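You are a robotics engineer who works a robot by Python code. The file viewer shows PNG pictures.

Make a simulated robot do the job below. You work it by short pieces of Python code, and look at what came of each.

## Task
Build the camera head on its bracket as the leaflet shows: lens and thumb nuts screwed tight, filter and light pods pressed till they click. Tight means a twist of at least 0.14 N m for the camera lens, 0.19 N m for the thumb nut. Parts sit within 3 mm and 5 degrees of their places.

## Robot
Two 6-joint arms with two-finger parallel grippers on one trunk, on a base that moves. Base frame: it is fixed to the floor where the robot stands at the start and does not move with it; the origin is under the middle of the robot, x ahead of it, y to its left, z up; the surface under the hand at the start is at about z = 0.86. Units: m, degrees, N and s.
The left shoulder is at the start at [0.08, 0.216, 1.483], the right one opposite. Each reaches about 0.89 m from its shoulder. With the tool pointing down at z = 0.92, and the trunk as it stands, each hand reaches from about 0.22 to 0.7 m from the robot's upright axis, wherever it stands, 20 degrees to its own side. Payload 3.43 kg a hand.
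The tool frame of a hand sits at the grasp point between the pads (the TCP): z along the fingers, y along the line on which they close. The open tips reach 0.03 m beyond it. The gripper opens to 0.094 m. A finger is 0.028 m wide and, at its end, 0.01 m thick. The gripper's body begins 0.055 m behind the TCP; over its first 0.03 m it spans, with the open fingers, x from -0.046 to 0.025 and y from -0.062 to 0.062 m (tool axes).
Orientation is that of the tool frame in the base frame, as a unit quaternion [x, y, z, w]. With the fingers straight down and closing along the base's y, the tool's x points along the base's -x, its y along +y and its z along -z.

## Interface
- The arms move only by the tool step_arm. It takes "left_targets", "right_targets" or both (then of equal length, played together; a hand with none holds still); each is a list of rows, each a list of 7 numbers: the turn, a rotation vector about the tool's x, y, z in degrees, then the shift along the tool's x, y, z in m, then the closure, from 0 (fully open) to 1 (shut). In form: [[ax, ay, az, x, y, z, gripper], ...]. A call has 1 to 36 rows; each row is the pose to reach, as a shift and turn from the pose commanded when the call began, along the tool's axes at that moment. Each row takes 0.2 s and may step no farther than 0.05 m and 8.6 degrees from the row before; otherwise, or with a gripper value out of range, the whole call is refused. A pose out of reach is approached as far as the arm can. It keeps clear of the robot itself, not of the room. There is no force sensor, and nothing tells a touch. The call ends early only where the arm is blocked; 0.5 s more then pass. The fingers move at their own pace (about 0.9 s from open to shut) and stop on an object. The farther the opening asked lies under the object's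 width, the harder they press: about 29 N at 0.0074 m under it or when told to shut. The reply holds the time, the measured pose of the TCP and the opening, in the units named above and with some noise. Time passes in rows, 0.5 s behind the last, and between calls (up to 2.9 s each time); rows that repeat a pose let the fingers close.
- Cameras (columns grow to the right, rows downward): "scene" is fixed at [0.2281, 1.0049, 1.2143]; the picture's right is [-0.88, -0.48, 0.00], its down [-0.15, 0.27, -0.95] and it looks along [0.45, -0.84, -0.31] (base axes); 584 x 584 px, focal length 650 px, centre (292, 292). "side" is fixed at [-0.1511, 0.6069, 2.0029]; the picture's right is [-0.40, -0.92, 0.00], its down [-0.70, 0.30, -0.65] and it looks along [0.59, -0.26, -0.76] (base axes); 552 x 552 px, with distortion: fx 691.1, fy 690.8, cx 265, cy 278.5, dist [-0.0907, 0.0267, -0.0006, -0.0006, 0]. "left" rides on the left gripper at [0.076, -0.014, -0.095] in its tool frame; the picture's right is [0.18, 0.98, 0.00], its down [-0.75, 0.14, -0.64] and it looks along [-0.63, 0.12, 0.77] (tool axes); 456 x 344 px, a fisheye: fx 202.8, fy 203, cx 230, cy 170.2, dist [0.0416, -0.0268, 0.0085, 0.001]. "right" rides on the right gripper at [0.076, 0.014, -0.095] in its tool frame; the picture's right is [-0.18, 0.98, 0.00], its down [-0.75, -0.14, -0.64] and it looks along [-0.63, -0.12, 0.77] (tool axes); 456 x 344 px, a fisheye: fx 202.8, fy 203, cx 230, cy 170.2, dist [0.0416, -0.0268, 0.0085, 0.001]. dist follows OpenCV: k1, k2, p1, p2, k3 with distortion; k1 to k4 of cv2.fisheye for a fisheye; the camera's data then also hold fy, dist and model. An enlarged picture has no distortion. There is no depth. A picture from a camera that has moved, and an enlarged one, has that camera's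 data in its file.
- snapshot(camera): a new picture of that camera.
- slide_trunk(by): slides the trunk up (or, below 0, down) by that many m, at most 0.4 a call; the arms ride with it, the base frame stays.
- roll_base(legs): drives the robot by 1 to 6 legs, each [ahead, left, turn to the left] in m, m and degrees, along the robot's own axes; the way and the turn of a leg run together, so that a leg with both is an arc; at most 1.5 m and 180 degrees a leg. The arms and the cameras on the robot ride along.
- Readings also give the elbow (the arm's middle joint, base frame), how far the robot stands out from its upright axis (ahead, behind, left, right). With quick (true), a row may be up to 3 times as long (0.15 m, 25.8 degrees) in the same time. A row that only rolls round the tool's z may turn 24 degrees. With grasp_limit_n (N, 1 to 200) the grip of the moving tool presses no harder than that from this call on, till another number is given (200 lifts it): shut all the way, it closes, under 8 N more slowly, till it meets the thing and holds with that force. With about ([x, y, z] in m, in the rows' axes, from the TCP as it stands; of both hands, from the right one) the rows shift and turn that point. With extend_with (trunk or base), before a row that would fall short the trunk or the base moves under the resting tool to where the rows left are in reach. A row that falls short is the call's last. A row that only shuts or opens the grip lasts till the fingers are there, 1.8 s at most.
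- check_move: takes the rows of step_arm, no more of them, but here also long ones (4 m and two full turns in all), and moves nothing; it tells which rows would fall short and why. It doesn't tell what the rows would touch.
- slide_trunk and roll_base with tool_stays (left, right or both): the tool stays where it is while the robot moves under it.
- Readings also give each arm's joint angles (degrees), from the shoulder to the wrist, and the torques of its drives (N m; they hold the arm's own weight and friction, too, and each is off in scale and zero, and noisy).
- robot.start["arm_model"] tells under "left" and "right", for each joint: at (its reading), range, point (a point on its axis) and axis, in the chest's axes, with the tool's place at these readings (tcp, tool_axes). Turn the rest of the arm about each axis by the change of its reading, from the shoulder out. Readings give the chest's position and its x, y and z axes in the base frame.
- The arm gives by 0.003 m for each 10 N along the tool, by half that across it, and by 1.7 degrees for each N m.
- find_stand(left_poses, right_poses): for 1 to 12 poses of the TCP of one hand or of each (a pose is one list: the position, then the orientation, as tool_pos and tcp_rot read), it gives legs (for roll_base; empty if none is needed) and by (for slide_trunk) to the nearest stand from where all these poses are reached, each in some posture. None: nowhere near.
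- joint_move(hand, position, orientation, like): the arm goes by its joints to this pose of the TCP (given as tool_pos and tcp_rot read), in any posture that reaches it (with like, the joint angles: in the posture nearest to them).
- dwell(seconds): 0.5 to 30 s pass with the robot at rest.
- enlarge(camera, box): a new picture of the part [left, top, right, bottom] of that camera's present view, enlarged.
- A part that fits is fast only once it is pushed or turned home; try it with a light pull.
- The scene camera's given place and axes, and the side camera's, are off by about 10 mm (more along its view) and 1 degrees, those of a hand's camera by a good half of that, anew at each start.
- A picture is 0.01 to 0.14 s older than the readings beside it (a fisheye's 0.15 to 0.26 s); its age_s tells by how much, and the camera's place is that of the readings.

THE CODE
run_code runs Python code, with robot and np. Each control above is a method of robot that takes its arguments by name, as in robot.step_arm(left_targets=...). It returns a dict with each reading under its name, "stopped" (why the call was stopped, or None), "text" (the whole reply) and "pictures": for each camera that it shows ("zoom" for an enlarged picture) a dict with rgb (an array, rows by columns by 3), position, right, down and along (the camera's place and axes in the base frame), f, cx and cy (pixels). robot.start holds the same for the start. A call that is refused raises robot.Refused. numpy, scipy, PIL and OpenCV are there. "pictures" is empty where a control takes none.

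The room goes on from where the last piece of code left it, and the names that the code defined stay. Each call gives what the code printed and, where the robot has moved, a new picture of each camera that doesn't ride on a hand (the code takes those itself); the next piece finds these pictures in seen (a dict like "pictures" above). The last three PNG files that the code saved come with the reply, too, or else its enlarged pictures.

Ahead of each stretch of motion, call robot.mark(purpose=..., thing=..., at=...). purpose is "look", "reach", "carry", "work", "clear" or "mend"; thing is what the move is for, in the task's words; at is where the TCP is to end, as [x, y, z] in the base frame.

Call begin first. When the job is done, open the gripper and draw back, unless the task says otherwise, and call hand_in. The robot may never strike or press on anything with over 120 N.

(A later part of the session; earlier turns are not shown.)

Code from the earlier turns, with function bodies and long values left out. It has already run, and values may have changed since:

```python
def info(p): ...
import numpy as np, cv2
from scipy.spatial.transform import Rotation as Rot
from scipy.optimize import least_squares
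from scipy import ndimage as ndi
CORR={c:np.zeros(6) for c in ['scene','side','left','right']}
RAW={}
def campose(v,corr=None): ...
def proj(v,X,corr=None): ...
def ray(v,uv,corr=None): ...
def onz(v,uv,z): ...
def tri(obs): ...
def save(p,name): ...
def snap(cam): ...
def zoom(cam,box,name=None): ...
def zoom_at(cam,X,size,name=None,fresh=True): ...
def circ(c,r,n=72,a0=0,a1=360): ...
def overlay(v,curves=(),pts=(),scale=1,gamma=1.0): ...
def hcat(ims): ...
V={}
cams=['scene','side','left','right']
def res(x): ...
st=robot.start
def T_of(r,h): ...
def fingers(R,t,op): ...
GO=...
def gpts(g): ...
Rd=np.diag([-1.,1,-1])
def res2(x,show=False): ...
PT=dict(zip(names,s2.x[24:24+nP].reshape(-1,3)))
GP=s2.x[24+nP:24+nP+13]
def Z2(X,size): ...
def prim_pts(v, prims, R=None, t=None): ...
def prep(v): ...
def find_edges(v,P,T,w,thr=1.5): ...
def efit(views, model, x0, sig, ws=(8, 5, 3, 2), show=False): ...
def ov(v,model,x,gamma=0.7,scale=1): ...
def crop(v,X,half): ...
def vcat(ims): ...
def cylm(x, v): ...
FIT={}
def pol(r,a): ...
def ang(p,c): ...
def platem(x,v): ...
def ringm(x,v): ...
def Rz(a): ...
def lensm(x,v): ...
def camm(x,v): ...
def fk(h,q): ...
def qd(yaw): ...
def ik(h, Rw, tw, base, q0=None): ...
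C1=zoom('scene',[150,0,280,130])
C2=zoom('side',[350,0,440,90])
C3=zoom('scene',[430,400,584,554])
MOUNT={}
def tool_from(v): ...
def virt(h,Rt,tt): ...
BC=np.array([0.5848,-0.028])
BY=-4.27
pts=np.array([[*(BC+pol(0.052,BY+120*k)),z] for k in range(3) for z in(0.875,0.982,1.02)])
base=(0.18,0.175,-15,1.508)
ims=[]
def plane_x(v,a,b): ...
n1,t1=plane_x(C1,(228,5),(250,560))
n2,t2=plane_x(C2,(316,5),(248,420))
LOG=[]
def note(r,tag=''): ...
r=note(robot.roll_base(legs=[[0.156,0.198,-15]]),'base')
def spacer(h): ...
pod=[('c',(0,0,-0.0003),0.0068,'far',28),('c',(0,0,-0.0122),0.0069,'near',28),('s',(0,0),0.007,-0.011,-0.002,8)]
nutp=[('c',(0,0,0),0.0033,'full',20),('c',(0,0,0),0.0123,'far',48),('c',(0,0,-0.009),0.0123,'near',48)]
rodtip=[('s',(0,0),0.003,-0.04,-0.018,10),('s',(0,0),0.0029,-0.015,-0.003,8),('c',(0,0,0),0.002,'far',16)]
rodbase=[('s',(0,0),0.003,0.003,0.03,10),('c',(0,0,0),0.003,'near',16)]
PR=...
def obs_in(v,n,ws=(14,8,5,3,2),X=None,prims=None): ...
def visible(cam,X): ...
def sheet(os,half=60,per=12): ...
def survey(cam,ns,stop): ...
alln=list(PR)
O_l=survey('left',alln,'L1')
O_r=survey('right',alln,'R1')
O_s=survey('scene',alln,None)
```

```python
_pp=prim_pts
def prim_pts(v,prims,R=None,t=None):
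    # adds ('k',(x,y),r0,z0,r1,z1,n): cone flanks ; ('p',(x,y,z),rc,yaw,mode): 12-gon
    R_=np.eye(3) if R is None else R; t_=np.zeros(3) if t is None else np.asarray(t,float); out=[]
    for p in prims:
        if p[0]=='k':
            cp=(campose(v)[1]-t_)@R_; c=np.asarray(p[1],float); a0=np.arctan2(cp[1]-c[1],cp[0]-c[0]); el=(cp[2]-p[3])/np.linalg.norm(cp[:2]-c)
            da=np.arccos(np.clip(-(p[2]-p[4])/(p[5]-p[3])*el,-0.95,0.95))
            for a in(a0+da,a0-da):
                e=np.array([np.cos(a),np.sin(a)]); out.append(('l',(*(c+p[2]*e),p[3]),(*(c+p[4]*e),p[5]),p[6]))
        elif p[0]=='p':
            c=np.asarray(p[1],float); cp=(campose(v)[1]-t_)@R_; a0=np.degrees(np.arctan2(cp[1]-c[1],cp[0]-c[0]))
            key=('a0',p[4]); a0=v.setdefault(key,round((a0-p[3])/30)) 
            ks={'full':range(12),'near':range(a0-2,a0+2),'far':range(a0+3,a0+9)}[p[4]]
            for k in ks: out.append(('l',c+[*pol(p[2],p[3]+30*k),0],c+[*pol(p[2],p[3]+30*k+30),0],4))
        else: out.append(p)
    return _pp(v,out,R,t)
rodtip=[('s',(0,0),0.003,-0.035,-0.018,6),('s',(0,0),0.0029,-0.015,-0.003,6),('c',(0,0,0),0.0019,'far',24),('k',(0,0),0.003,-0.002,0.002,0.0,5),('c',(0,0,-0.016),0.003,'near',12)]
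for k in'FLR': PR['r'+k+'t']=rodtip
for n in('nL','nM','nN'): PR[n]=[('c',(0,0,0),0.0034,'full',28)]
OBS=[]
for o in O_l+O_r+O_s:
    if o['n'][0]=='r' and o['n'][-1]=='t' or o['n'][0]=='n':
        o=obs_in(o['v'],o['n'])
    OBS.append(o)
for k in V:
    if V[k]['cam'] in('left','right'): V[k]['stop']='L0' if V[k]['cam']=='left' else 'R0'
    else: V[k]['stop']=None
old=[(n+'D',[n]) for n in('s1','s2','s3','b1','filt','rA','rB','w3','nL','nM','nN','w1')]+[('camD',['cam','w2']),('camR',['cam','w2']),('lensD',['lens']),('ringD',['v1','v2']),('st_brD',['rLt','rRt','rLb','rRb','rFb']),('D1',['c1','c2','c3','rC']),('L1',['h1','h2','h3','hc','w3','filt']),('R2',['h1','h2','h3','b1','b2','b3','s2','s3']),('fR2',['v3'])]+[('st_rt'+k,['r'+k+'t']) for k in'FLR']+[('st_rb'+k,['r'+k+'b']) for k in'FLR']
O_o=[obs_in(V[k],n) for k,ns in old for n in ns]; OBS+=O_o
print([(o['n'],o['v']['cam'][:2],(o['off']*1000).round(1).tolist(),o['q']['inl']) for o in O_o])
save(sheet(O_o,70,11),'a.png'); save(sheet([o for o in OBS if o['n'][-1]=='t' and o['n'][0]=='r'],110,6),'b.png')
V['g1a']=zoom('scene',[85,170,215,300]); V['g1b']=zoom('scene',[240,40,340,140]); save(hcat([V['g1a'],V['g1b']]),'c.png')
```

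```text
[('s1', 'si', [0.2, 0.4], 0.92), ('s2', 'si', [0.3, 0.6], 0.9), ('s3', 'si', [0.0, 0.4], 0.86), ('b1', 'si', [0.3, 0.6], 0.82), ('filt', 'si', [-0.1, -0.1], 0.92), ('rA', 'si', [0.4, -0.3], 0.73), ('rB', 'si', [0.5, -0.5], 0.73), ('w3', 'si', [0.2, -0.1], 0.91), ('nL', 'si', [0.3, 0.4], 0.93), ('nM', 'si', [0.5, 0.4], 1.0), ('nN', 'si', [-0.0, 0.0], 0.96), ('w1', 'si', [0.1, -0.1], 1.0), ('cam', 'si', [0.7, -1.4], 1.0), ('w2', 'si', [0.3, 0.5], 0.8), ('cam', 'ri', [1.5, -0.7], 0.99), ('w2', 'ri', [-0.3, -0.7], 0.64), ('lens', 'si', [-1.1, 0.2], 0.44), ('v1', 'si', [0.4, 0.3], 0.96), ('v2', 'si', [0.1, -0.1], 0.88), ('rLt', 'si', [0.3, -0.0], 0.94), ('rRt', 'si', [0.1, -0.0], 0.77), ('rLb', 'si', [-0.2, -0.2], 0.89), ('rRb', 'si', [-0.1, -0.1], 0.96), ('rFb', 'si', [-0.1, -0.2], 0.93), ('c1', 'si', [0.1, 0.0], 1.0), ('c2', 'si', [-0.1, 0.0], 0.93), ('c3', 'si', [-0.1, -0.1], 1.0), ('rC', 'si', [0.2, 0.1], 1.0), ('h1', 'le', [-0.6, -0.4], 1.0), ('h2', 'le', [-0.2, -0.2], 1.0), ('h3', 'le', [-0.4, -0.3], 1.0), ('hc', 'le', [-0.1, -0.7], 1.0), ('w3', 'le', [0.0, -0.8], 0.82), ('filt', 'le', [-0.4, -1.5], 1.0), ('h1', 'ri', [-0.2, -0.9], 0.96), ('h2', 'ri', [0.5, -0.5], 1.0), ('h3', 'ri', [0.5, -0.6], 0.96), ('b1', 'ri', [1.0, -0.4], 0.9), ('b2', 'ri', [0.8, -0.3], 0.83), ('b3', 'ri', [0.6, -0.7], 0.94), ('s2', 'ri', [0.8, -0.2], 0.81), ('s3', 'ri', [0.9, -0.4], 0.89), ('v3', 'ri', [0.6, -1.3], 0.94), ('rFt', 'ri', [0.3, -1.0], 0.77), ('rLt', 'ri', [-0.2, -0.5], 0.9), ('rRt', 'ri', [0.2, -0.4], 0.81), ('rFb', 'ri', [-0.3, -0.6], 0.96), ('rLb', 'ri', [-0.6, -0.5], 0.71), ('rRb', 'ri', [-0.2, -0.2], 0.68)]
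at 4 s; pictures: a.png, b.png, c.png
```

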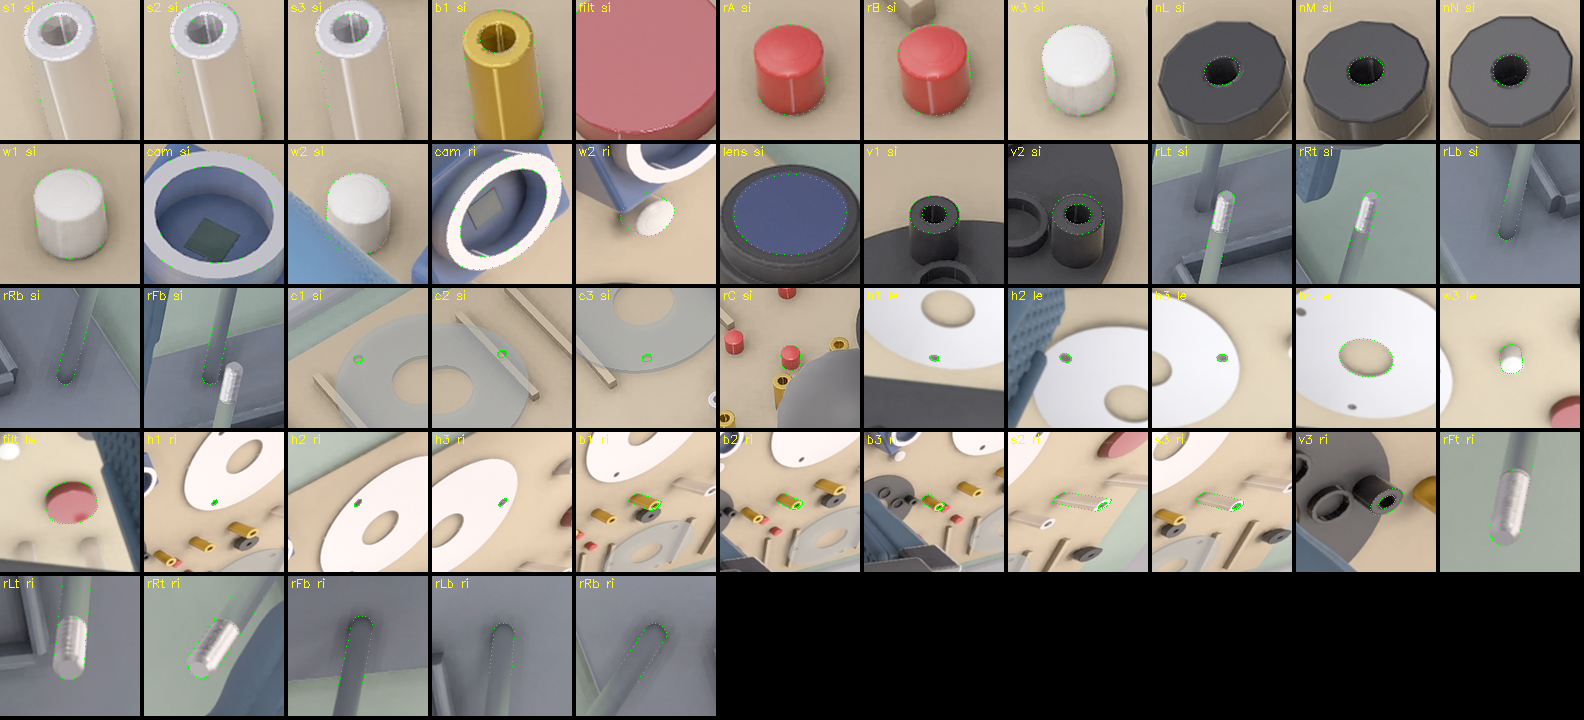

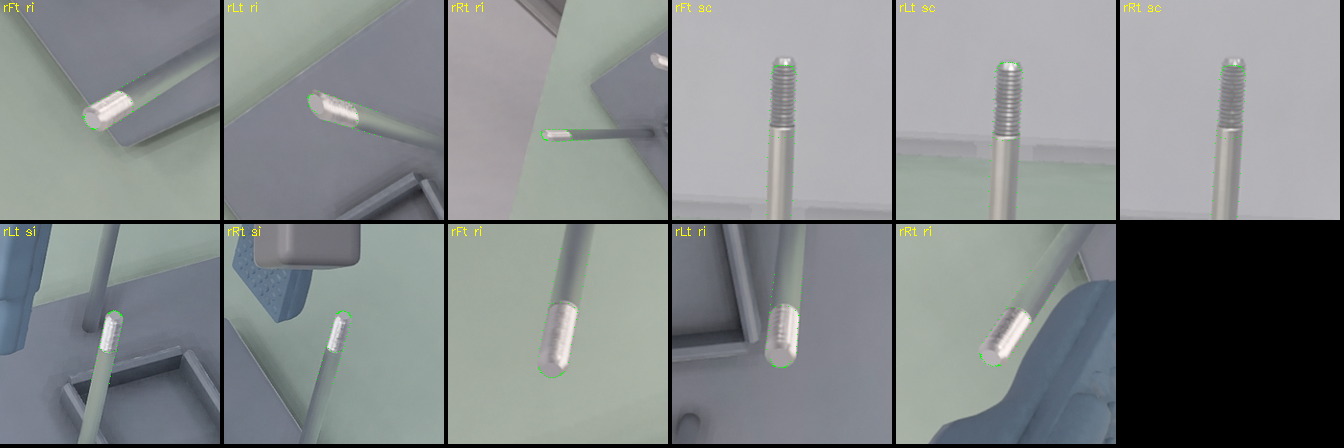

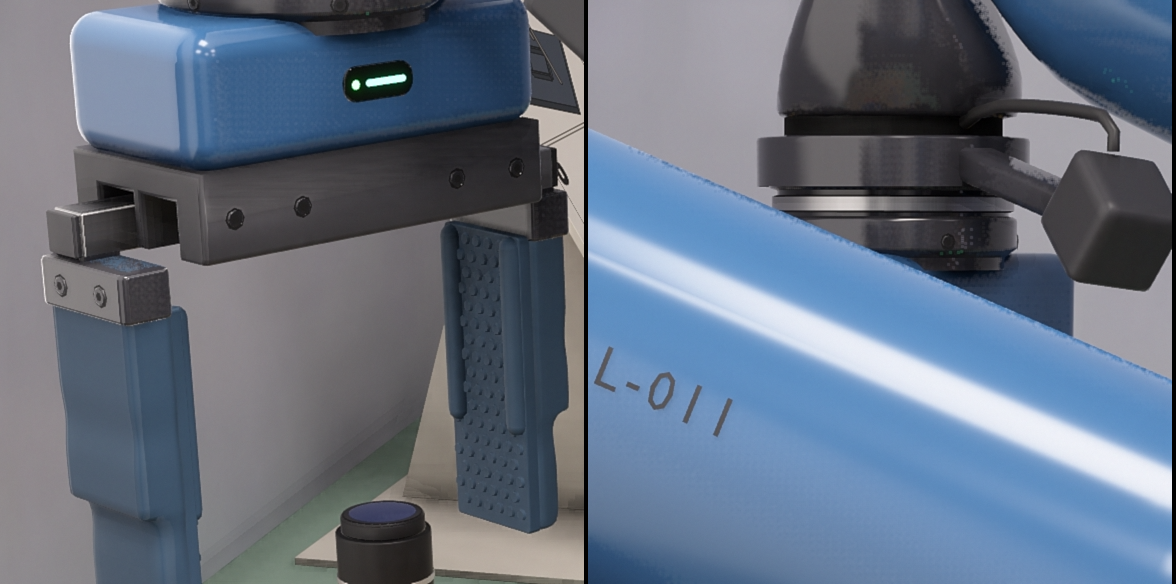

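```python
for i,o in enumerate(OBS):
    if o['v']['cam']=='scene' and o['n'] in('rFt','rLt','rRt'):
        X=PT[o['n']]+[0,0,0.0003]; v=o['v']; R_,t_=campose(v); d=(X-t_)/np.linalg.norm(X-t_); e1=np.cross(d,[0,0,1]); e1/=np.linalg.norm(e1); e2=np.cross(d,e1)
        m=lambda x,v: prim_pts(v,rodtip,None,X+x[0]*e1+x[1]*e2)
        x,q=efit([v],m,[0,0],[0.001,0.001],ws=(2,2)); o['uv']=proj(v,X+x[0]*e1+x[1]*e2); print(o['n'],x*1000,q['inl'])
V['g1a']['stop']=None
GO2=[(V[k],('L0' if h=='left' else 'R0'),o) for k,h,o in GO]+[(V['g1a'],'L1',dict(g4=(235,218),g3=(303,206),g2=(458,178),g1=(517,168),led=(356,85),k1=(60,286),k2=(99,297)))]
STOP={'L0':dict(T=tool_from(V['L1']),reads=[st['left_tool_pos'],np.array(LOG[0][1]['left_tool_pos'])-[0,0,0.0222]]),'R0':dict(T=tool_from(V['R1']),reads=[st['right_tool_pos'],np.array(LOG[0][1]['right_tool_pos'])-[0,0,0.0222]]),
      'L1':dict(T=tool_from(RAW['left']),reads=[LOG[1][1]['left_tool_pos']]),'R1':dict(T=tool_from(RAW['right']),reads=[LOG[1][1]['right_tool_pos']])}
def withtool(v,T):
    Rm,tm=MOUNT[v['cam']]; R=T[0]@Rm; w=dict(v); w.update(position=T[1]+T[0]@tm,right=R[:,0],down=R[:,1],along=R[:,2]); return w
def dpose(T,d): return Rot.from_rotvec(d[:3]).as_matrix()@T[0],T[1]+d[3:]
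def BA(verbose=True):
    global PT,GP
    ns=sorted({o['n'] for o in OBS}); ss=list(STOP); n1=24+3*len(ns)
    # pre-reduce each observation to a ray in camera axes
    oc=np.array([[(o['uv'][0]-o['v']['cx'])/o['v']['f'],(o['uv'][1]-o['v']['cy'])/o['v']['f'],1] for o in OBS]); oc/=np.linalg.norm(oc,axis=1,keepdims=True)
    keyo=[(o['v']['cam'],o['v'].get('stop')) for o in OBS]; idx=np.array([ns.index(o['n']) for o in OBS])
    sg=np.array([np.hypot(0.00012,0.6/o['pxm']*0.001)*o.get('infl',1) for o in OBS])
    grp={k:np.array([i for i,a in enumerate(keyo) if a==k]) for k in set(keyo)}
    def f(x,show=False):
        C={c:x[6*i:6*i+6] for i,c in enumerate(cams)}; Pa=x[24:n1].reshape(-1,3); P=dict(zip(ns,Pa)); g=x[n1:n1+13]; G=gpts(g)
        D=dict(zip(ss,x[n1+13:].reshape(-1,6))); TT={s:dpose(STOP[s]['T'],D[s]) for s in ss}; E=np.zeros((len(OBS),3)); out=[]
        for (c,s),ii in grp.items():
            v=RAW[c] if s is None else withtool(RAW[c],TT[s]); R,t=campose(v,C[c]); Q=(Pa[idx[ii]]-t)@R
            E[ii]=Q-oc[ii]*(Q*oc[ii]).sum(1,keepdims=True)
        out.append((E/sg[:,None]).ravel())
        for v,s,o in GO2:
            R,t=TT[s]; vv=withtool(v,TT[s]) if v['cam'] in('left','right') else v
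            e=proj(vv,np.array([G[n] for n in o])@R.T+t,C[v['cam']])-0.5-np.array(list(o.values())); out.append((e/(2.0 if v['cam'] in('left','right') else 1.0)).ravel())
        out.append((g[-3:]-[0.0137,0.0474,0.0297])/np.array([0.0004,0.0005,0.0003]))
        for c in cams:
            k=1 if c in('scene','side') else 0.55; out+=[C[c][:3]/np.radians(0.8*k),C[c][3:]/(0.009*k)]
        for s in ss:
            out+=[D[s][:3]/np.radians(0.1),D[s][3:]/0.0007]+[(TT[s][1]-np.array(r))/0.0007 for r in STOP[s]['reads']]
        for gq in [['s1','s2','s3'],['b1','b2','b3'],['rA','rB','rC','w1','w2','w3'],['nL','nM','nN'],['h1','h2','h3','hc'],['v1','v2','v3'],['rFt','rLt','rRt'],['rFb','rLb','rRb'],['c1','c2','c3']]:
            zz=np.array([P[n][2] for n in gq]); out.append((zz-zz.mean())/0.0001)
        for a in 'FLR': out.append((P['r'+a+'t'][:2]-P['r'+a+'b'][:2])/0.0001)
        for tr in(['rFt','rLt','rRt'],['h1','h2','h3'],['v1','v2','v3'],['c1','c2','c3']):
            out.append(np.array([np.linalg.norm(P[tr[i]]-P[tr[i-1]])-0.09007 for i in range(3)])/0.0002)
        if show: return E
        return np.concatenate(out)
    x0=np.concatenate([CORR[c] for c in cams]+[PT[n] for n in ns]+[GP]+[STOP[s].get('d',np.zeros(6)) for s in ss])
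    s_=least_squares(f,x0,loss='soft_l1',x_scale='jac',max_nfev=40); x=s_.x; sd=np.sqrt(np.diag(np.linalg.inv(s_.jac.T@s_.jac)))
    for i,c in enumerate(cams): CORR[c]=x[6*i:6*i+6]
    for i,n in enumerate(ns): PT[n]=x[24+3*i:27+3*i]
    GP=x[n1:n1+13]
    for s,d in zip(ss,x[n1+13:].reshape(-1,6)): STOP[s]['d']=d; STOP[s]['true']=dpose(STOP[s]['T'],d)
    if verbose:
        for i,c in enumerate(cams): print(c,np.degrees(CORR[c][:3]).round(2),(CORR[c][3:]*1000).round(1),'sd',(sd[6*i+3:6*i+6]*1000).round(2))
        print('GP',(GP*1000).round(1))
        for s in ss: print(s,np.degrees(STOP[s]['d'][:3]).round(3),(STOP[s]['d'][3:]*1000).round(2),STOP[s]['true'][1].round(4))
        E=np.linalg.norm(f(x,True),axis=1); print('median mm',np.median(E)*1000,[(OBS[i]['n'],keyo[i],round(E[i]*1000,2)) for i in np.argsort(-E/sg)[:8]])
        if verbose==2:
            for i,n in enumerate(ns): print(n,(PT[n]*1000).round(1),(sd[24+3*i:27+3*i]*1000).round(2))
BA(2)
```

```text
rFt [0.10200039 0.0929654 ] 0.73
rLt [0.27415773 0.12484244] 0.79
rRt [0.1492986  0.34107009] 0.77
scene [-0.41  1.31  0.18] [-3.5 -3.5  5.1] sd [0.91 0.81 0.86]
side [-0.21 -0.44 -0.02] [-1.1  2.9 -0.3] sd [1.35 1.27 1.29]
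left [-0.35  0.41 -0.07] [ 0.8 -0.2  7.9] sd [0.16 0.36 0.57]
right [0.42 0.07 0.17] [-4.2  6.   4.6] sd [0.14 0.36 0.55]
GP [ 24.3  39.8  21.8 -64.   25.7   6.6 -89.2   7.5  63.6 -48.6  13.7  48.1  29.7]
L0 [0.062 0.005 0.054] [ 0.38 -0.15 -0.23] [0.3876 0.4116 0.9998]
R0 [ 0.071  0.01  -0.008] [ 0.21  0.49 -0.93] [0.5265 0.0451 1.0807]
L1 [-0.057  0.066 -0.038] [-1.17 -0.83  0.42] [0.6601 0.4766 1.0223]
R1 [-0.02  -0.043  0.027] [-0.13 -0.16  1.21] [0.7015 0.0867 1.1034]
median mm 0.08400621899365725 [('w1', ('scene', None), np.float64(0.36)), ('nL', ('left', 'L1'), np.float64(0.35)), ('s2', ('scene', None), np.float64(0.29)), ('w2', ('left', 'L1'), np.float64(0.51)), ('s3', ('left', 'L1'), np.float64(0.32)), ('s2', ('left', 'L1'), np.float64(0.3)), ('s1', ('left', 'L1'), np.float64(0.29)), ('s3', ('scene', None), np.float64(0.25))]
b1 [634.5 414.9 897.8] [0.4  0.44 0.68]
b2 [648.8 367.1 897.8] [0.41 0.47 0.68]
b3 [663.  318.8 897.9] [0.4  0.48 0.69]
c1 [779.8 518.5 879.8] [0.5  0.54 0.69]
c2 [757.4 431.3 879.9] [0.45 0.51 0.69]
c3 [693.1 494.3 879.9] [0.46 0.49 0.69]
cam [534.  224.7 917.4] [0.37 0.36 0.68]
filt [545.3 525.6 877. ] [0.45 0.48 0.71]
h1 [590.5 365.4 871.7] [0.37 0.43 0.68]
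h2 [506.6 332.6 871.7] [0.38 0.45 0.68]
h3 [520.1 421.7 871.7] [0.39 0.43 0.68]
hc [539.  373.2 871.7] [0.41 0.51 0.68]
lens [841.9 229.  910. ] [0.53 0.55 0.71]
nL [705.9 610.2 881.9] [0.54 0.55 0.69]
nM [662.5 440.3 882. ] [0.42 0.47 0.69]
nN [467.8 511.8 882. ] [0.42 0.47 0.69]
rA [745.6 328.1 880.7] [0.43 0.48 0.67]
rB [712.2 381.6 880.7] [0.44 0.47 0.67]
rC [682.7 349.  880.7] [0.43 0.49 0.67]
rFb [636.4 -31.1 873.5] [0.51 0.42 0.73]
rFt [636.4 -31.2 982. ] [0.5  0.41 0.7 ]
rLb [561.9  19.7 873.5] [0.47 0.38 0.72]
rLt [561.9  19.7 982. ] [0.46 0.37 0.7 ]
rRb [555.2 -70.2 873.5] [0.54 0.42 0.73]
rRt [555.2 -70.2 982. ] [0.53 0.41 0.7 ]
s1 [592.1 558.6 907.7] [0.47 0.48 0.69]
s2 [606.3 510.7 907.8] [0.44 0.47 0.7 ]
s3 [620.4 462.8 907.8] [0.41 0.45 0.7 ]
v1 [720.3 225.1 885.9] [0.4  0.43 0.68]
v2 [633.8 199.6 885.9] [0.4  0.41 0.68]
v3 [655.  287.2 885.9] [0.38 0.4  0.68]
w1 [826.1 350.8 880.8] [0.49 0.53 0.68]
w2 [577.9 248.3 880.8] [0.38 0.38 0.67]
w3 [498.9 466.6 880.8] [0.4  0.43 0.67]
at 4 s; pictures: none, as the robot has not moved
```

```python
lib3=r'''
def Ry_(yaw): return Rz(yaw)@Rd
def yaw_of(R): M=R@Rd.T; return np.degrees(np.arctan2(M[1,0]-M[0,1],M[0,0]+M[1,1]))
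def clo(op): return float(np.clip(1-op/0.094,0,1))
def smooth(u): u=np.clip(u,0,1); return u*u*(3-2*u)
def ramp(u,e=0.25):
    u=np.clip(u,0,1); k=1/(1-e)
    return np.where(u<e,k*u*u/(2*e),np.where(u>1-e,1-k*(1-u)**2/(2*e),k*(u-e/2)))
def geom(wps,blend):
    w=[np.array(p,float) for p in wps]; pts=[w[0]]; bl=list(blend) if np.ndim(blend) else [blend]*(len(w)-2)
    for i in range(1,len(w)-1):
        a,b,c=w[i-1],w[i],w[i+1]; la=np.linalg.norm(b-a); lc=np.linalg.norm(c-b); B=bl[i-1]; B=B if np.ndim(B) else (B,B)
        da=min(B[0],la*(1 if i==1 else .5)); dc=min(B[1],lc*(1 if i==len(w)-2 else .5))
        p0=b+(a-b)/max(la,1e-9)*da; p2=b+(c-b)/max(lc,1e-9)*dc
        for u in np.linspace(0,1,30): pts.append((1-u)**2*p0+2*u*(1-u)*b+u*u*p2)
    pts.append(w[-1]); pts=np.array(pts); s=np.r_[0,np.cumsum(np.linalg.norm(np.diff(pts,axis=0),axis=1))]
    ss=np.linspace(0,s[-1],max(20,int(s[-1]/0.0005))); return np.stack([np.interp(ss,s,pts[:,k]) for k in range(3)],1),ss
def plan(h,wps,yaw=None,R1=None,op=None,blend=0.04,rot=(0.0,0.0),opn=(0.0,0.0),vmax=0.21,acc=0.35,slow0=(0,0),slow1=(0,0),N=None,start=None,g=None):
    # rot/opn: metres left out at the path's start and end; slow: (length, speed)
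    R0,t0,y0,g0=start or (CMD[h]['R'],CMD[h]['t'],CMD[h]['yaw'],CMD[h]['g'])
    P,s=geom([t0]+list(wps),blend); L=s[-1]
    if R1 is not None: rv=Rot.from_matrix(R1@R0.T).as_rotvec(); y1=yaw_of(R1)
    elif yaw is not None: rv=np.array([0,0,np.radians(yaw-y0)]); y1=yaw
    else: rv=np.zeros(3); y1=y0
    fr=ramp((s-rot[0])/max(L-rot[0]-rot[1],1e-6)); g1=g if g is not None else (g0 if op is None else clo(op)); fg=smooth((s-opn[0])/max(L-opn[0]-opn[1],1e-6))
    ds=s[1]-s[0]; v=np.minimum(vmax,np.radians(8.0)/0.2/np.maximum(np.gradient(fr,s)*np.linalg.norm(rv),1e-9))
    tg=np.gradient(P,s,axis=0); kap=np.linalg.norm(np.gradient(tg,s,axis=0),axis=1); v=np.minimum(v,np.maximum(np.sqrt(0.6/np.maximum(ndi.uniform_filter1d(kap,9),1e-6)),0.03))
    if slow0[0]: v[s<=slow0[0]]=np.minimum(v[s<=slow0[0]],slow0[1])
    if slow1[0]: v[s>=L-slow1[0]]=np.minimum(v[s>=L-slow1[0]],slow1[1])
    v[0]=min(v[0],0.01); v[-1]=min(v[-1],0.01)
    for i in range(1,len(v)): v[i]=min(v[i],np.sqrt(v[i-1]**2+2*acc*ds))
    for i in range(len(v)-2,-1,-1): v[i]=min(v[i],np.sqrt(v[i+1]**2+2*acc*ds))
    T=np.r_[0,np.cumsum(2*ds/(v[1:]+v[:-1]))]; n=max(N or 1,int(np.ceil(T[-1]/0.2))); sk=np.interp(np.linspace(0,T[-1],n+1)[1:],T,s); out=[]
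    for a in sk:
        f=np.interp(a,s,fr)
        out.append((Rot.from_rotvec(rv*f).as_matrix()@R0,np.array([np.interp(a,s,P[:,k]) for k in range(3)]),y0+(y1-y0)*f,g0+(g1-g0)*np.interp(a,s,fg)))
    return out
def rows(h,path):
    R0,t0=CMD[h]['R'],CMD[h]['t']
    return [[*np.degrees(Rot.from_matrix(R0.T@R).as_rotvec()).tolist(),*(R0.T@(t-t0)).tolist(),float(np.clip(g,0,1))] for R,t,y,g in path]
def last(path): return path[-1]
def cur(h): return (CMD[h]['R'],CMD[h]['t'],CMD[h]['yaw'],CMD[h]['g'])
def run(left=None,right=None,tag='',quiet=False,**kw):
    a={h+'_targets':rows(h,p) for h,p in(('left',left),('right',right)) if p}
    r=robot.step_arm(**a,**kw); r['pictures']={}; note(r,tag)
    for h,p in(('left',left),('right',right)):
        if p:
            CMD[h].update(R=p[-1][0],t=np.array(p[-1][1]),yaw=p[-1][2],g=p[-1][3]); LOG[-1][1][h+'_cmd']=cur(h)
            R,t=T_of(r,h)
            if not quiet: print(f"[{tag}] {h} t={r['time_s']} n={len(p)} cmd",CMD[h]['t'].round(4),round(CMD[h]['yaw'],1),'read-cmd mm',((t-CMD[h]['t'])*1000).round(1),'deg',np.degrees(Rot.from_matrix(R@CMD[h]['R'].T).as_rotvec()).round(2),'open',r[h+'_opening'],'q',r[h+'_joint angles'],'tau',r[h+'_joint torques'],'trunk',r['trunk travel left (down, up)'])
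    if r['stopped']: print('STOPPED:',r['stopped']); raise RuntimeError('stopped: '+str(r['stopped']))
    return r
def gripper_pts(op,h='left'):
    P=[]
    for s in(1,-1):
        for x in np.linspace(-0.014,0.014,8):
            for z,th in[(0.03,0.01),(0.025,0.01),(0.018,0.01),(0.01,0.012),(0.006,0.016),(-0.005,0.016),(-0.02,0.016),(-0.04,0.017),(-0.052,0.017)]:
                for y in(0,th/2,th): P.append((x,s*(op/2+y),z))
    for x in np.linspace(-0.046,0.025,15):
        for y in np.linspace(-0.055,0.055,23): P.append((x,y,-0.055))
    for x in(0.06,0.075,0.095):
        for y in(-0.018,0,0.018):
            for z in(-0.08,-0.115): P.append((x,y+(-0.014 if h=='left' else 0.014),z))
    for a in range(0,360,45):
        for z in(-0.1,-0.2): P.append((0.055*np.cos(np.radians(a)),0.055*np.sin(np.radians(a)),z))
    return np.array(P)
def clearance(path,h='left',held=None,skip=(),op=None,top=4):
    res={}; prev=cur(h); pp=[]
    for p in path:
        for u in(0.25,0.5,0.75,1): pp.append((Rot.from_rotvec(Rot.from_matrix(p[0]@prev[0].T).as_rotvec()*u).as_matrix()@prev[0],prev[1]+(p[1]-prev[1])*u,prev[3]+(p[3]-prev[3])*u))
        prev=p
    for i,(R,t,g) in enumerate(pp):
        for nm,G in(('hand',gripper_pts(op if op is not None else 0.094*(1-g),h)),('held',held)):
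            if G is None: continue
            W=G@R.T+t
            for n,(x,y,r,z) in OBST.items():
                if n in skip or (nm,n) in skip: continue
                a=np.hypot(W[:,0]-x,W[:,1]-y)-r; b=W[:,2]-z; d=np.where((a<0)&(b<0),np.maximum(a,b),np.hypot(np.maximum(a,0),np.maximum(b,0))).min()
                if d<res.get((nm,n),(9,))[0]: res[(nm,n)]=(d,i//4)
            d=np.linalg.norm(W[::3,None,:]-LEAF[None],axis=2).min()
            if d<res.get((nm,'leaflet'),(9,))[0]: res[(nm,'leaflet')]=(d,i//4)
    return [(k[0]+':'+k[1],round(v[0]*1000,1),v[1]) for k,v in sorted(res.items(),key=lambda kv:kv[1][0])[:top]]
def check(left=None,right=None):
    return robot.check_move(**{h+'_targets':rows(h,p) for h,p in(('left',left),('right',right)) if p})['text']
'''
open('lib3.py','w').write(lib3); exec(lib3)
a,b,c=np.array([0.747,0.118,0.862]),np.array([0.855,-0.29,0.862]),np.array([0.89,0.161,1.125])
LEAF=np.array([a+(b-a)*u+(c-a)*w for u in np.linspace(0,1,20) for w in np.linspace(0,1,15)])
ZB=0.868; ZP=0.8735; ZT=0.982
BC=np.mean([PT['r'+k+'t'][:2] for k in'FLR'],0); BY=np.mean([(ang(PT['r'+k+'t'],BC)-a+180)%360-180 for k,a in zip('FLR',(0,120,240))]); print(BC,BY)
ROD={k:BC+pol(0.052,BY+a) for k,a in zip('FLR',(0,120,240))}
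OBST={n:(*PT[n][:2],r,PT[n][2]) for n,r in dict(s1=.007,s2=.007,s3=.007,b1=.007,b2=.007,b3=.007,rA=.007,rB=.007,rC=.007,w1=.007,w2=.007,w3=.007,nL=.0128,nM=.0128,nN=.0128,filt=.018,v1=.007,v2=.007,v3=.007,lens=.0168,cam=.017).items()}
OBST['cambody']=(*PT['cam'][:2],0.021,0.908); OBST['plate']=(*PT['hc'][:2],0.062,0.872)
RC=np.mean([PT[n] for n in('v1','v2','v3')],0); CC=np.mean([PT[n] for n in('c1','c2','c3')],0)
OBST['ring']=(*RC[:2],0.062,0.871); OBST['sockets']=(*RC[:2],0.0435,0.876); OBST['cover']=(*CC[:2],0.062,0.880)
for k in'FLR': OBST['rod'+k]=(*ROD[k],0.003,ZT)
CMD={'left':dict(R=Ry_(-14.67),t=STOP['L1']['true'][1].copy(),yaw=-14.67,g=0.0),'right':dict(R=Ry_(-14.67),t=STOP['R1']['true'][1].copy(),yaw=-14.67,g=0.0)}
Rp=Rz(-35)@Rot.from_euler('x',29,degrees=True).as_matrix()@Rd
pr=plan('right',[(0.66,-0.17,1.06),(0.44,-0.215,0.98)],R1=Rp,blend=0.12,rot=(0.03,0))
g=np.array([*PT['cam'][:2],0.908-0.011+0.03])
pl=plan('left',[g+[0,0,0.06],g],yaw=34.87,op=0.06,blend=[(0.08,0.04)],rot=(0,0.04),opn=(0,0.06),slow1=(0.02,0.06),N=len(pr))
pr=plan('right',[(0.66,-0.17,1.06),(0.44,-0.215,0.98)],R1=Rp,blend=0.12,rot=(0.03,0),N=len(pl))
print(len(pl),len(pr),clearance(pl),clearance(pr,'right')); print(check(pl,pr))
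pts=np.array([[*(BC+pol(0.052,BY+120*k)),z] for k in range(3) for z in(0.875,0.982,1.02)])
save(overlay(virt('right',Rp,np.array([0.44,-0.215,0.98])),pts=pts),'a.png')
```

```text
[ 0.58450411 -0.02720279] -4.324593067049439
15 15 [('hand:cambody', np.float64(9.1), 13), ('hand:cam', np.float64(12.9), 12), ('hand:w2', np.float64(39.5), 14), ('hand:ring', np.float64(52.8), 14)] [('hand:rodR', np.float64(66.9), 10), ('hand:rodF', np.float64(73.9), 7), ('hand:leaflet', np.float64(119.8), 0), ('hand:rodL', np.float64(134.0), 2)]
every row is in reach
at 4 s; pictures: scene, side, a.png
```

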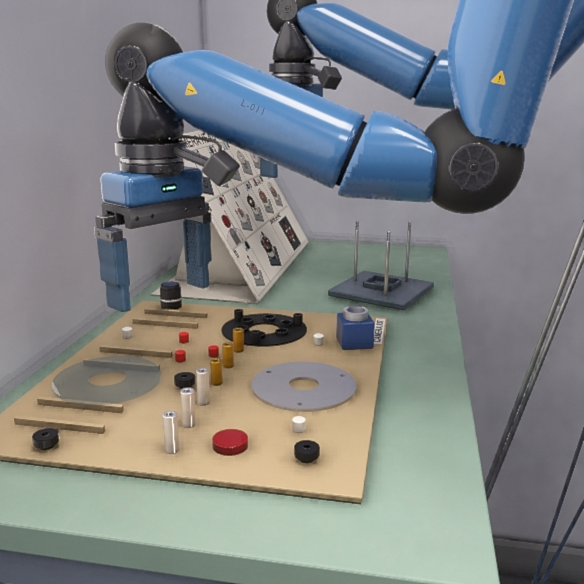

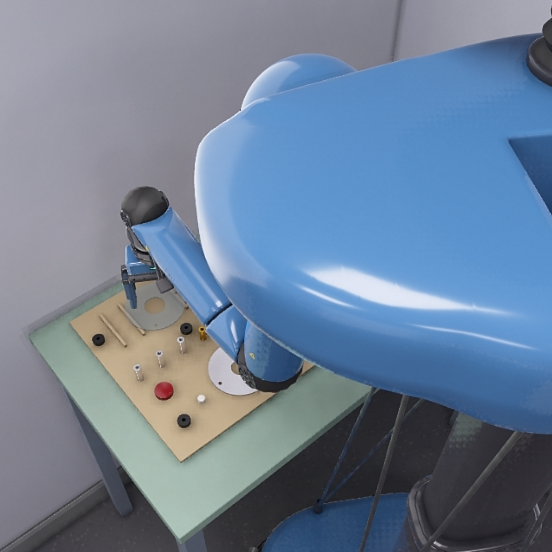

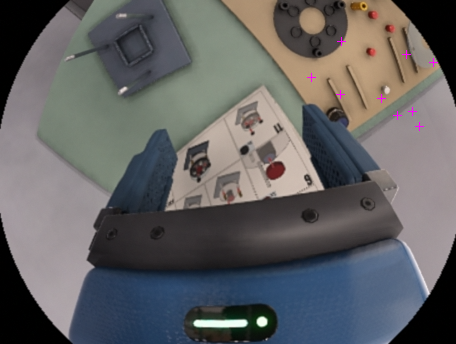

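```python
LF=zoom('right',[170,85,330,215]); LF2=zoom('scene',[268,212,312,256])
Rp=Rz(-28)@Rot.from_euler('x',29,degrees=True).as_matrix()@Rd
pr=plan('right',[(0.66,-0.17,1.06),(0.44,-0.212,0.98)],R1=Rp,blend=0.12,rot=(0.03,0),N=len(pl))
print(len(pl),len(pr),clearance(pr,'right'))
robot.mark(purpose='reach',thing='camera body',at=g.tolist())
r=run(pl,pr,'to cam')
snap('left'); snap('right')
for h in('left','right'):
    R,t=tool_from(RAW[h]); print(h,((t-CMD[h]['t'])*1000).round(1))
save(hcat([RAW['left'],RAW['right']]),'a.png'); save(hcat([np.rot90(LF['rgb'],2),LF2]),'b.png')
```

```text
15 15 [('hand:rodR', np.float64(63.4), 10), ('hand:rodF', np.float64(72.6), 7), ('hand:leaflet', np.float64(119.8), 0), ('hand:rodL', np.float64(134.1), 2)]
[to cam] left t=7.2 n=15 cmd [0.534  0.2247 0.927 ] 34.9 read-cmd mm [-0.1 -1.8  0.9] deg [-0.14  0.08 -0.07] open 0.0607 q [-17.8, -14.8, 0.0, 109.3, 0.1, -94.6, 67.2] tau [-0.88, 3.11, -0.41, 10.6, -0.06, 0.06, -0.08] trunk [-0.836, 0.004]
[to cam] right t=7.2 n=15 cmd [ 0.44  -0.212  0.98 ] -28.0 read-cmd mm [-2.2 -1.1  1. ] deg [-0.16 -0.13 -0.01] open 0.0939 q [38.1, -7.3, 0.0, 107.5, 28.1, -110.5, -17.2] tau [-0.73, 6.96, -0.2, 6.9, 0.46, -0.34, 0.14] trunk [-0.836, 0.004]
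left [-0.4 -0.9  0.3]
right [-2.2 -1.2 -0.4]
at 7 s; pictures: scene, side, a.png, b.png
```

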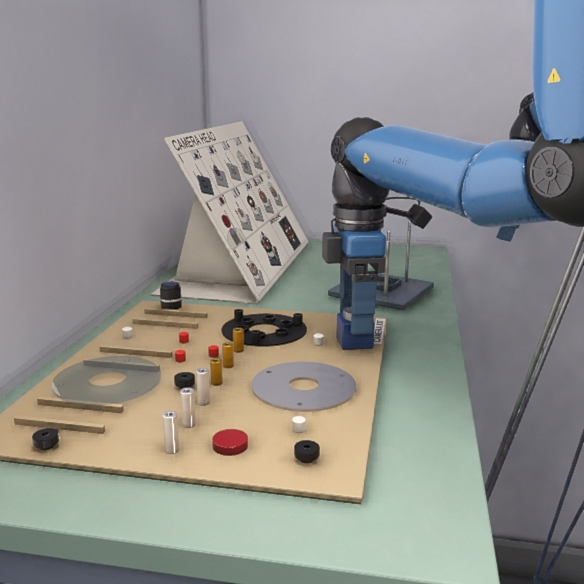

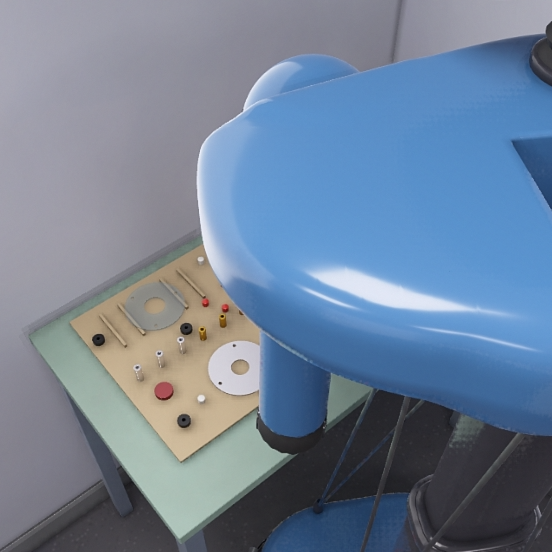

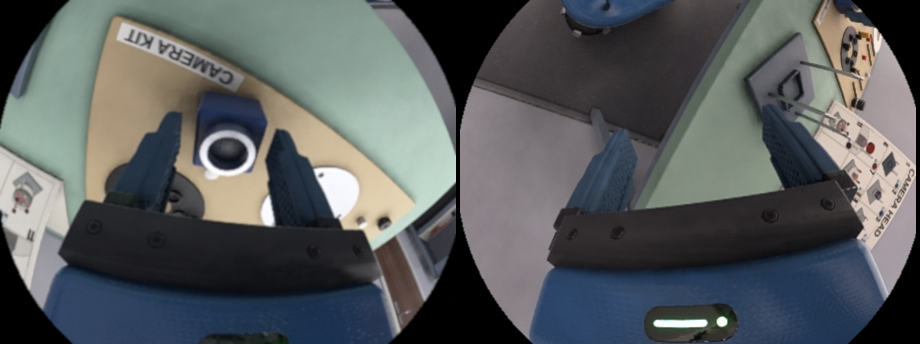

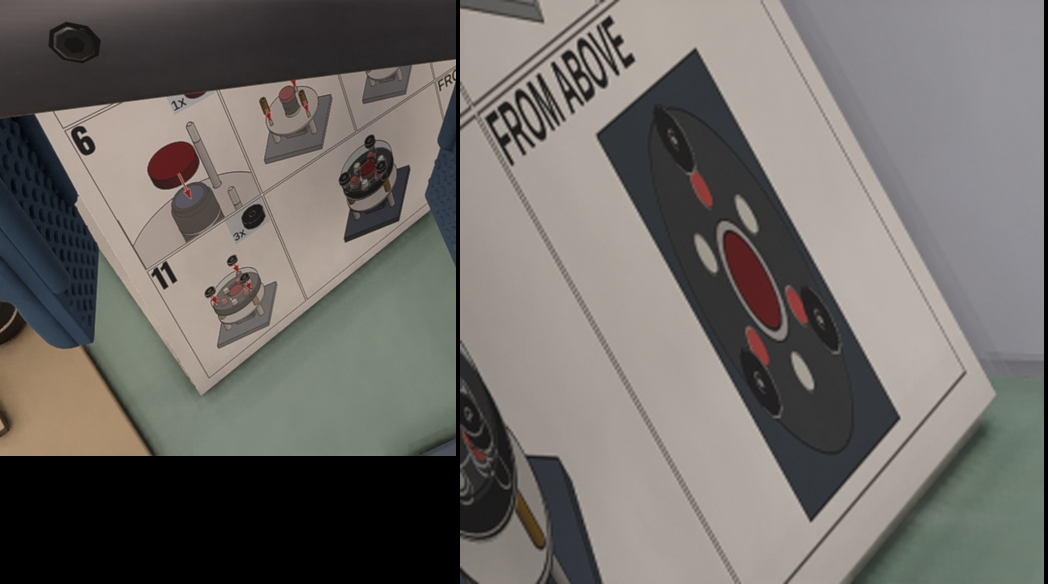

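```python
print(r.keys())
V['c2L']=zoom('left',[170,85,290,205]); V['c2S']=zoom('scene',[310,255,410,355]); V['c2S2']=zoom('scene',[315,205,415,305])
O2=[obs_in(V['c2L'],'cam')]; V['c2L']['stop']='L2'
for n in('nN','w3'):
    v=zoom_at('left',PT[n],0.1,fresh=False); v['stop']='L2'; O2.append(obs_in(v,n))
O3=survey('right',['rFt','rLt','rRt','rLb','rRb','v1','v2','v3','lens','rA','rC'],'R2')
print([(o['n'],(o['off']*1000).round(1).tolist(),o['q']['inl']) for o in O2+O3])
save(sheet(O2+O3,110,7),'a.png')
x=FIT['cam'].copy(); x[:3]=PT['cam']
save(hcat([ov(V['c2L'],camm,x),V['c2S'],V['c2S2']]),'b.png')
```

```text
dict_keys(['stopped', 'text', 'time_s', 'left_tool_pos', 'left_tcp_rot', 'left_opening', 'left_joint angles', 'left_joint torques', 'left_elbow', 'right_tool_pos', 'right_tcp_rot', 'right_opening', 'right_joint angles', 'right_joint torques', 'right_elbow', "left joints allow a turn about the tool's z of", "right joints allow a turn about the tool's z of", 'trunk travel left (down, up)', 'robot x, y, heading', 'stands out', 'chest position', 'chest axes', 'pictures'])
[('cam', [-0.3, 1.1], 1.0), ('nN', [-1.0, 1.0], 0.93), ('w3', [-1.0, 1.0], 0.55), ('rFt', [0.3, 0.6], 0.88), ('rLt', [0.1, 0.7], 0.9), ('rRt', [0.3, 0.6], 0.9), ('rLb', [0.4, 1.1], 1.0), ('rRb', [0.5, 1.0], 1.0), ('v1', [0.6, 1.5], 0.83), ('v2', [1.0, 1.5], 0.92), ('lens', [1.5, 2.1], 0.9), ('rA', [0.9, 2.2], 0.84)]
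at 7 s; pictures: a.png, b.png
```

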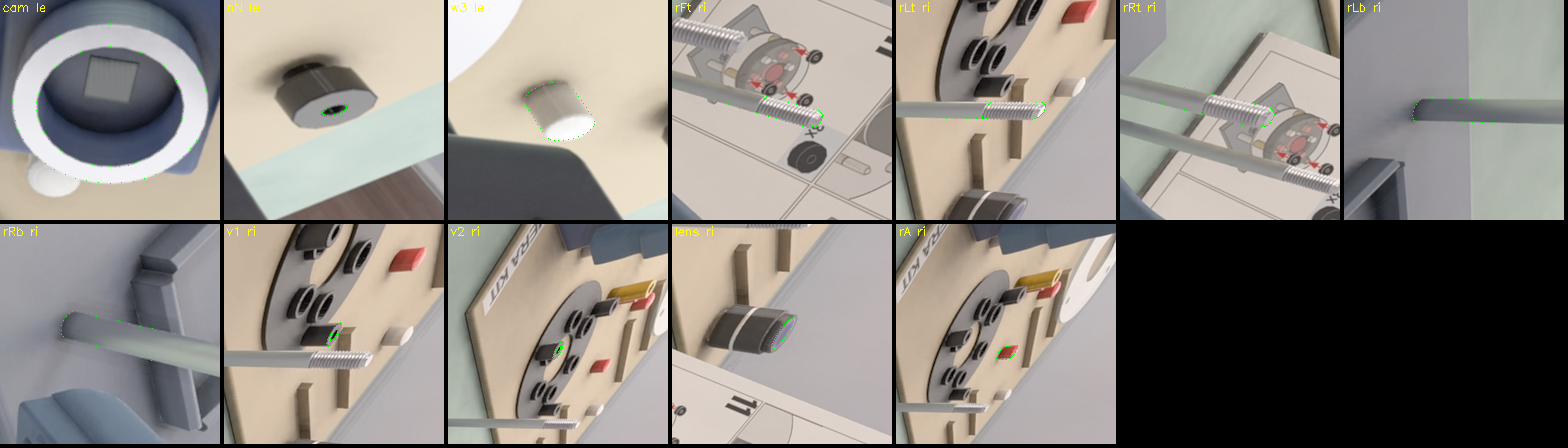

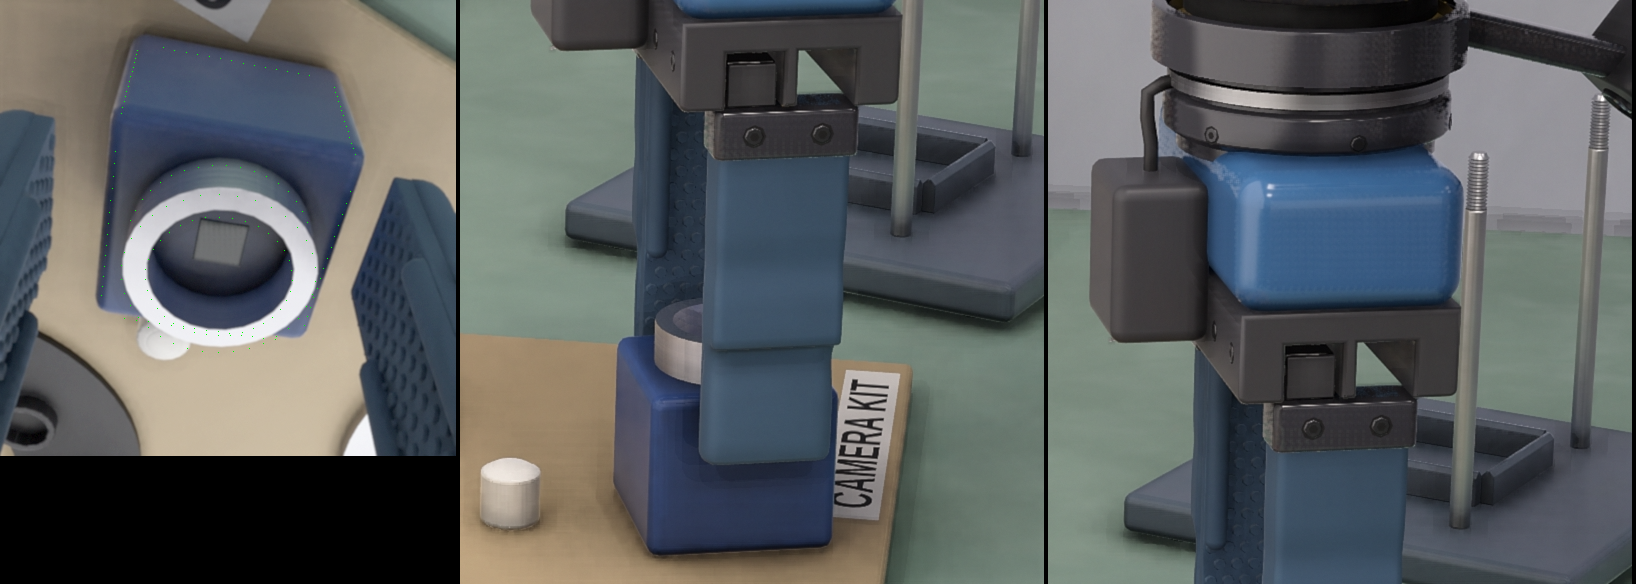

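```python
_g=gpts
def gpts(g):
    G=_g(g); G['k1a']=(-g[7],g[8]-(0.094-0.0607)/2,g[9]); G['k2a']=(g[7],g[8]-(0.094-0.0607)/2,g[9]); return G
GO2.append((V['c2S'],'L2',dict(k1a=(294,135),k2a=(362,133))))
STOP['L2']=dict(T=tool_from(RAW['left']),reads=[r['left_tool_pos']]); STOP['R2']=dict(T=tool_from(RAW['right']),reads=[r['right_tool_pos']])
for o in O3:
    if o['n'] in('lens','rA','v1','v2'): o['infl']=2
OBS+=O2+O3; BA()
for s,h in(('L2','left'),('R2','right')):
    R,t=STOP[s]['true']; print(s,'true-cmd',((t-CMD[h]['t'])*1000).round(2),np.degrees(Rot.from_matrix(R@CMD[h]['R'].T).as_rotvec()).round(2))
R,t=STOP['L2']['true']; print('cam ring in tool',((PT['cam']-t)@R*1000).round(2)); print(r["left joints allow a turn about the tool's z of"])
BC=np.mean([PT['r'+k+'t'][:2] for k in'FLR'],0); BY=np.mean([(ang(PT['r'+k+'t'],BC)-a+180)%360-180 for k,a in zip('FLR',(0,120,240))]); print(BC,BY,PT['rFt'],PT['rFb'],PT['s1'],PT['cam'])
```

```text
scene [-0.4   1.33  0.17] [-3.7 -3.   5.1] sd [0.8  0.75 0.82]
side [-0.21 -0.41 -0.02] [-1.7  3.1 -0.2] sd [1.28 1.22 1.22]
left [-0.37  0.37 -0.03] [ 0.9 -0.3  8.3] sd [0.15 0.35 0.52]
right [0.45 0.08 0.18] [-4.3  5.9  4.9] sd [0.13 0.34 0.51]
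GP [ 24.3  39.7  21.8 -63.7  25.6   6.6 -88.9   7.5  63.8 -48.4  13.7  48.   29.7]
L0 [0.061 0.042 0.035] [ 0.26 -0.14 -0.29] [0.3875 0.4116 0.9997]
R0 [ 0.042  0.004 -0.021] [ 0.11  0.27 -0.91] [0.5264 0.0449 1.0808]
L1 [-0.074  0.108 -0.016] [-1.23 -0.9   0.29] [0.66   0.4766 1.0222]
R1 [-0.05  -0.053  0.01 ] [-0.25 -0.39  1.24] [0.7014 0.0865 1.1034]
L2 [ 0.025 -0.058 -0.044] [ 0.38 -0.09  0.72] [0.534  0.2237 0.9281]
R2 [ 0.093 -0.022  0.035] [0.18 0.18 0.18] [ 0.438  -0.213   0.9798]
median mm 0.09772753466508532 [('nL', ('left', 'L1'), np.float64(0.35)), ('w1', ('scene', None), np.float64(0.34)), ('w2', ('left', 'L1'), np.float64(0.55)), ('s2', ('scene', None), np.float64(0.3)), ('s3', ('left', 'L1'), np.float64(0.34)), ('s2', ('left', 'L1'), np.float64(0.32)), ('s1', ('left', 'L1'), np.float64(0.31)), ('s3', ('scene', None), np.float64(0.26))]
L2 true-cmd [-0.02 -1.02  1.06] [-0.06  0.13 -0.04]
R2 true-cmd [-1.99 -0.97 -0.24] [-0.   -0.12 -0.02]
cam ring in tool [-0.46  0.65 11.12]
[240.0, -100.0]
[ 0.58438449 -0.0274347 ] -4.320688691767496 [ 0.63626966 -0.03137105  0.98174934] [ 0.6362692  -0.03138077  0.87319156] [0.5922004  0.55848357 0.9071968 ] [0.53398657 0.22449928 0.91693925]
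at 7 s; pictures: none, as the robot has not moved
```

```python
ERR=[(CMD['left']['t'].copy(),STOP['L2']['true'][1]-CMD['left']['t'])]
def grip(op=None,g=None,h='left',tag='grip',**kw):
    R,t,y,_=cur(h); return run(**{h:[(R,t,y,g if g is not None else clo(op))]},tag=tag,**kw)
r=grip(g=1.0)
def LV(X=None,size=0.08,box=None,T=None):
    v=zoom('left',box) if box is not None else zoom_at('left',X,size)
    return withtool(v,T) if T is not None else v
def RV(X,size): return withtool(zoom_at('right',X,size),STOP['R2']['true'])
def SV(X,size): return zoom_at('scene',X,size)
IDT=(np.eye(3),np.zeros(3))
# body pose in the tool frame: body z = -tool z
def body_in_tool(x): return Rot.from_rotvec(np.radians(x[3:6])).as_matrix()@Rd, x[:3]
def camprims(v,R,t):
    cp=(campose(v)[1]-t)@R; a=0.021; z1=-0.01; z0=-0.05; e=0.0006
    pr=[('c',(0,0,0),0.0168,'full',48),('c',(0,0,0),0.0127,'full',48),('c',(0,0,-0.01),0.0168,'near')]
    cs=np.array([[1,1],[-1,1],[-1,-1],[1,-1]],float)
    vis=v.setdefault('vis',[((cs[k]+cs[(k+1)%4])/2)@cp[:2]>a for k in range(4)])
    for k in range(4):
        p,q=cs[k]*(a-e),cs[(k+1)%4]*(a-e)
        pr.append(('l',(*p,z0+e),(*q,z0+e)) if vis[k] else ('l',(*p,z1-e),(*q,z1-e)))
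        if vis[k]!=vis[k-1]: pr.append(('l',(*p,z0),(*p,z1)))
    return pr
def m_cam_tool(x,v): R,t=body_in_tool(x); return prim_pts(v,camprims(v,R,t),R,t)
v=LV(box=[170,85,290,205],T=IDT)
x,q=efit([v],m_cam_tool,[-0.0005,0,0.011,0,0,0],[.001,.001,.001,.5,.5,1]); print(x*[1000,1000,1000,1,1,1],q); HELD=x
# nest
for k in('nestR',): V[k]=withtool(V[k],STOP['R0']['true'])
def nestm(x,v):
    R=Rz(BY); t=np.array([BC[0]+x[0],BC[1]+x[1],0.8732]); cp=(campose(v)[1]-t)@R; pr=[]
    for k in range(4):
        n=pol(1,90*k); tt=pol(1,90*k+90); L=0.02
        def ln(d,z): return ('l',(*(n*d-tt*L),z),(*(n*d+tt*L),z),10)
        if v.setdefault(('n',k),n@cp[:2]<x[2]): pr+=[ln(x[2],x[4])]+([ln(x[2],0)] if v['cam']!='scene' or k==3 else [])
        else: pr+=[ln(x[3],x[4]),ln(x[3],0)]
    return prim_pts(v,pr,R,t)
vs=[V['nestS'],V['nestD'],V['nestR']]
xn,q=efit(vs,nestm,[0,0,0.0217,0.0255,0.008],[.0005,.0005,.001,.001,.002],ws=(6,4,3,2)); print(xn*1000,q)
save(hcat([ov(w,nestm,xn,0.55) for w in vs]),'b.png'); save(ov(v,m_cam_tool,x),'a.png')
```

```text
[grip] left t=8.5 n=1 cmd [0.534  0.2247 0.927 ] 34.9 read-cmd mm [-0.1 -1.7  0.9] deg [-0.14  0.08 -0.07] open 0.0433 q [-17.7, -14.8, 0.0, 109.3, 0.2, -94.7, 67.2] tau [-0.84, 3.7, -0.59, 10.35, -0.11, 0.17, -0.05] trunk [-0.836, 0.004]
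[-0.15026433 -0.43631645  9.78832746 -0.0651729   0.68474101 -4.14645414] {'inl': 0.67, 'med': 0.51, 'sd': array([0.00011077, 0.00004297, 0.0001619 , 0.18443978, 0.14953545, 0.39124992])}
[-0.03810961 -0.03307101 22.62745495 26.61469055  8.46877176] {'inl': 0.73, 'med': 0.29, 'sd': array([0.0004685 , 0.00054475, 0.00050901, 0.00050894, 0.00004617])}
at 9 s; pictures: scene, side, b.png, a.png
```

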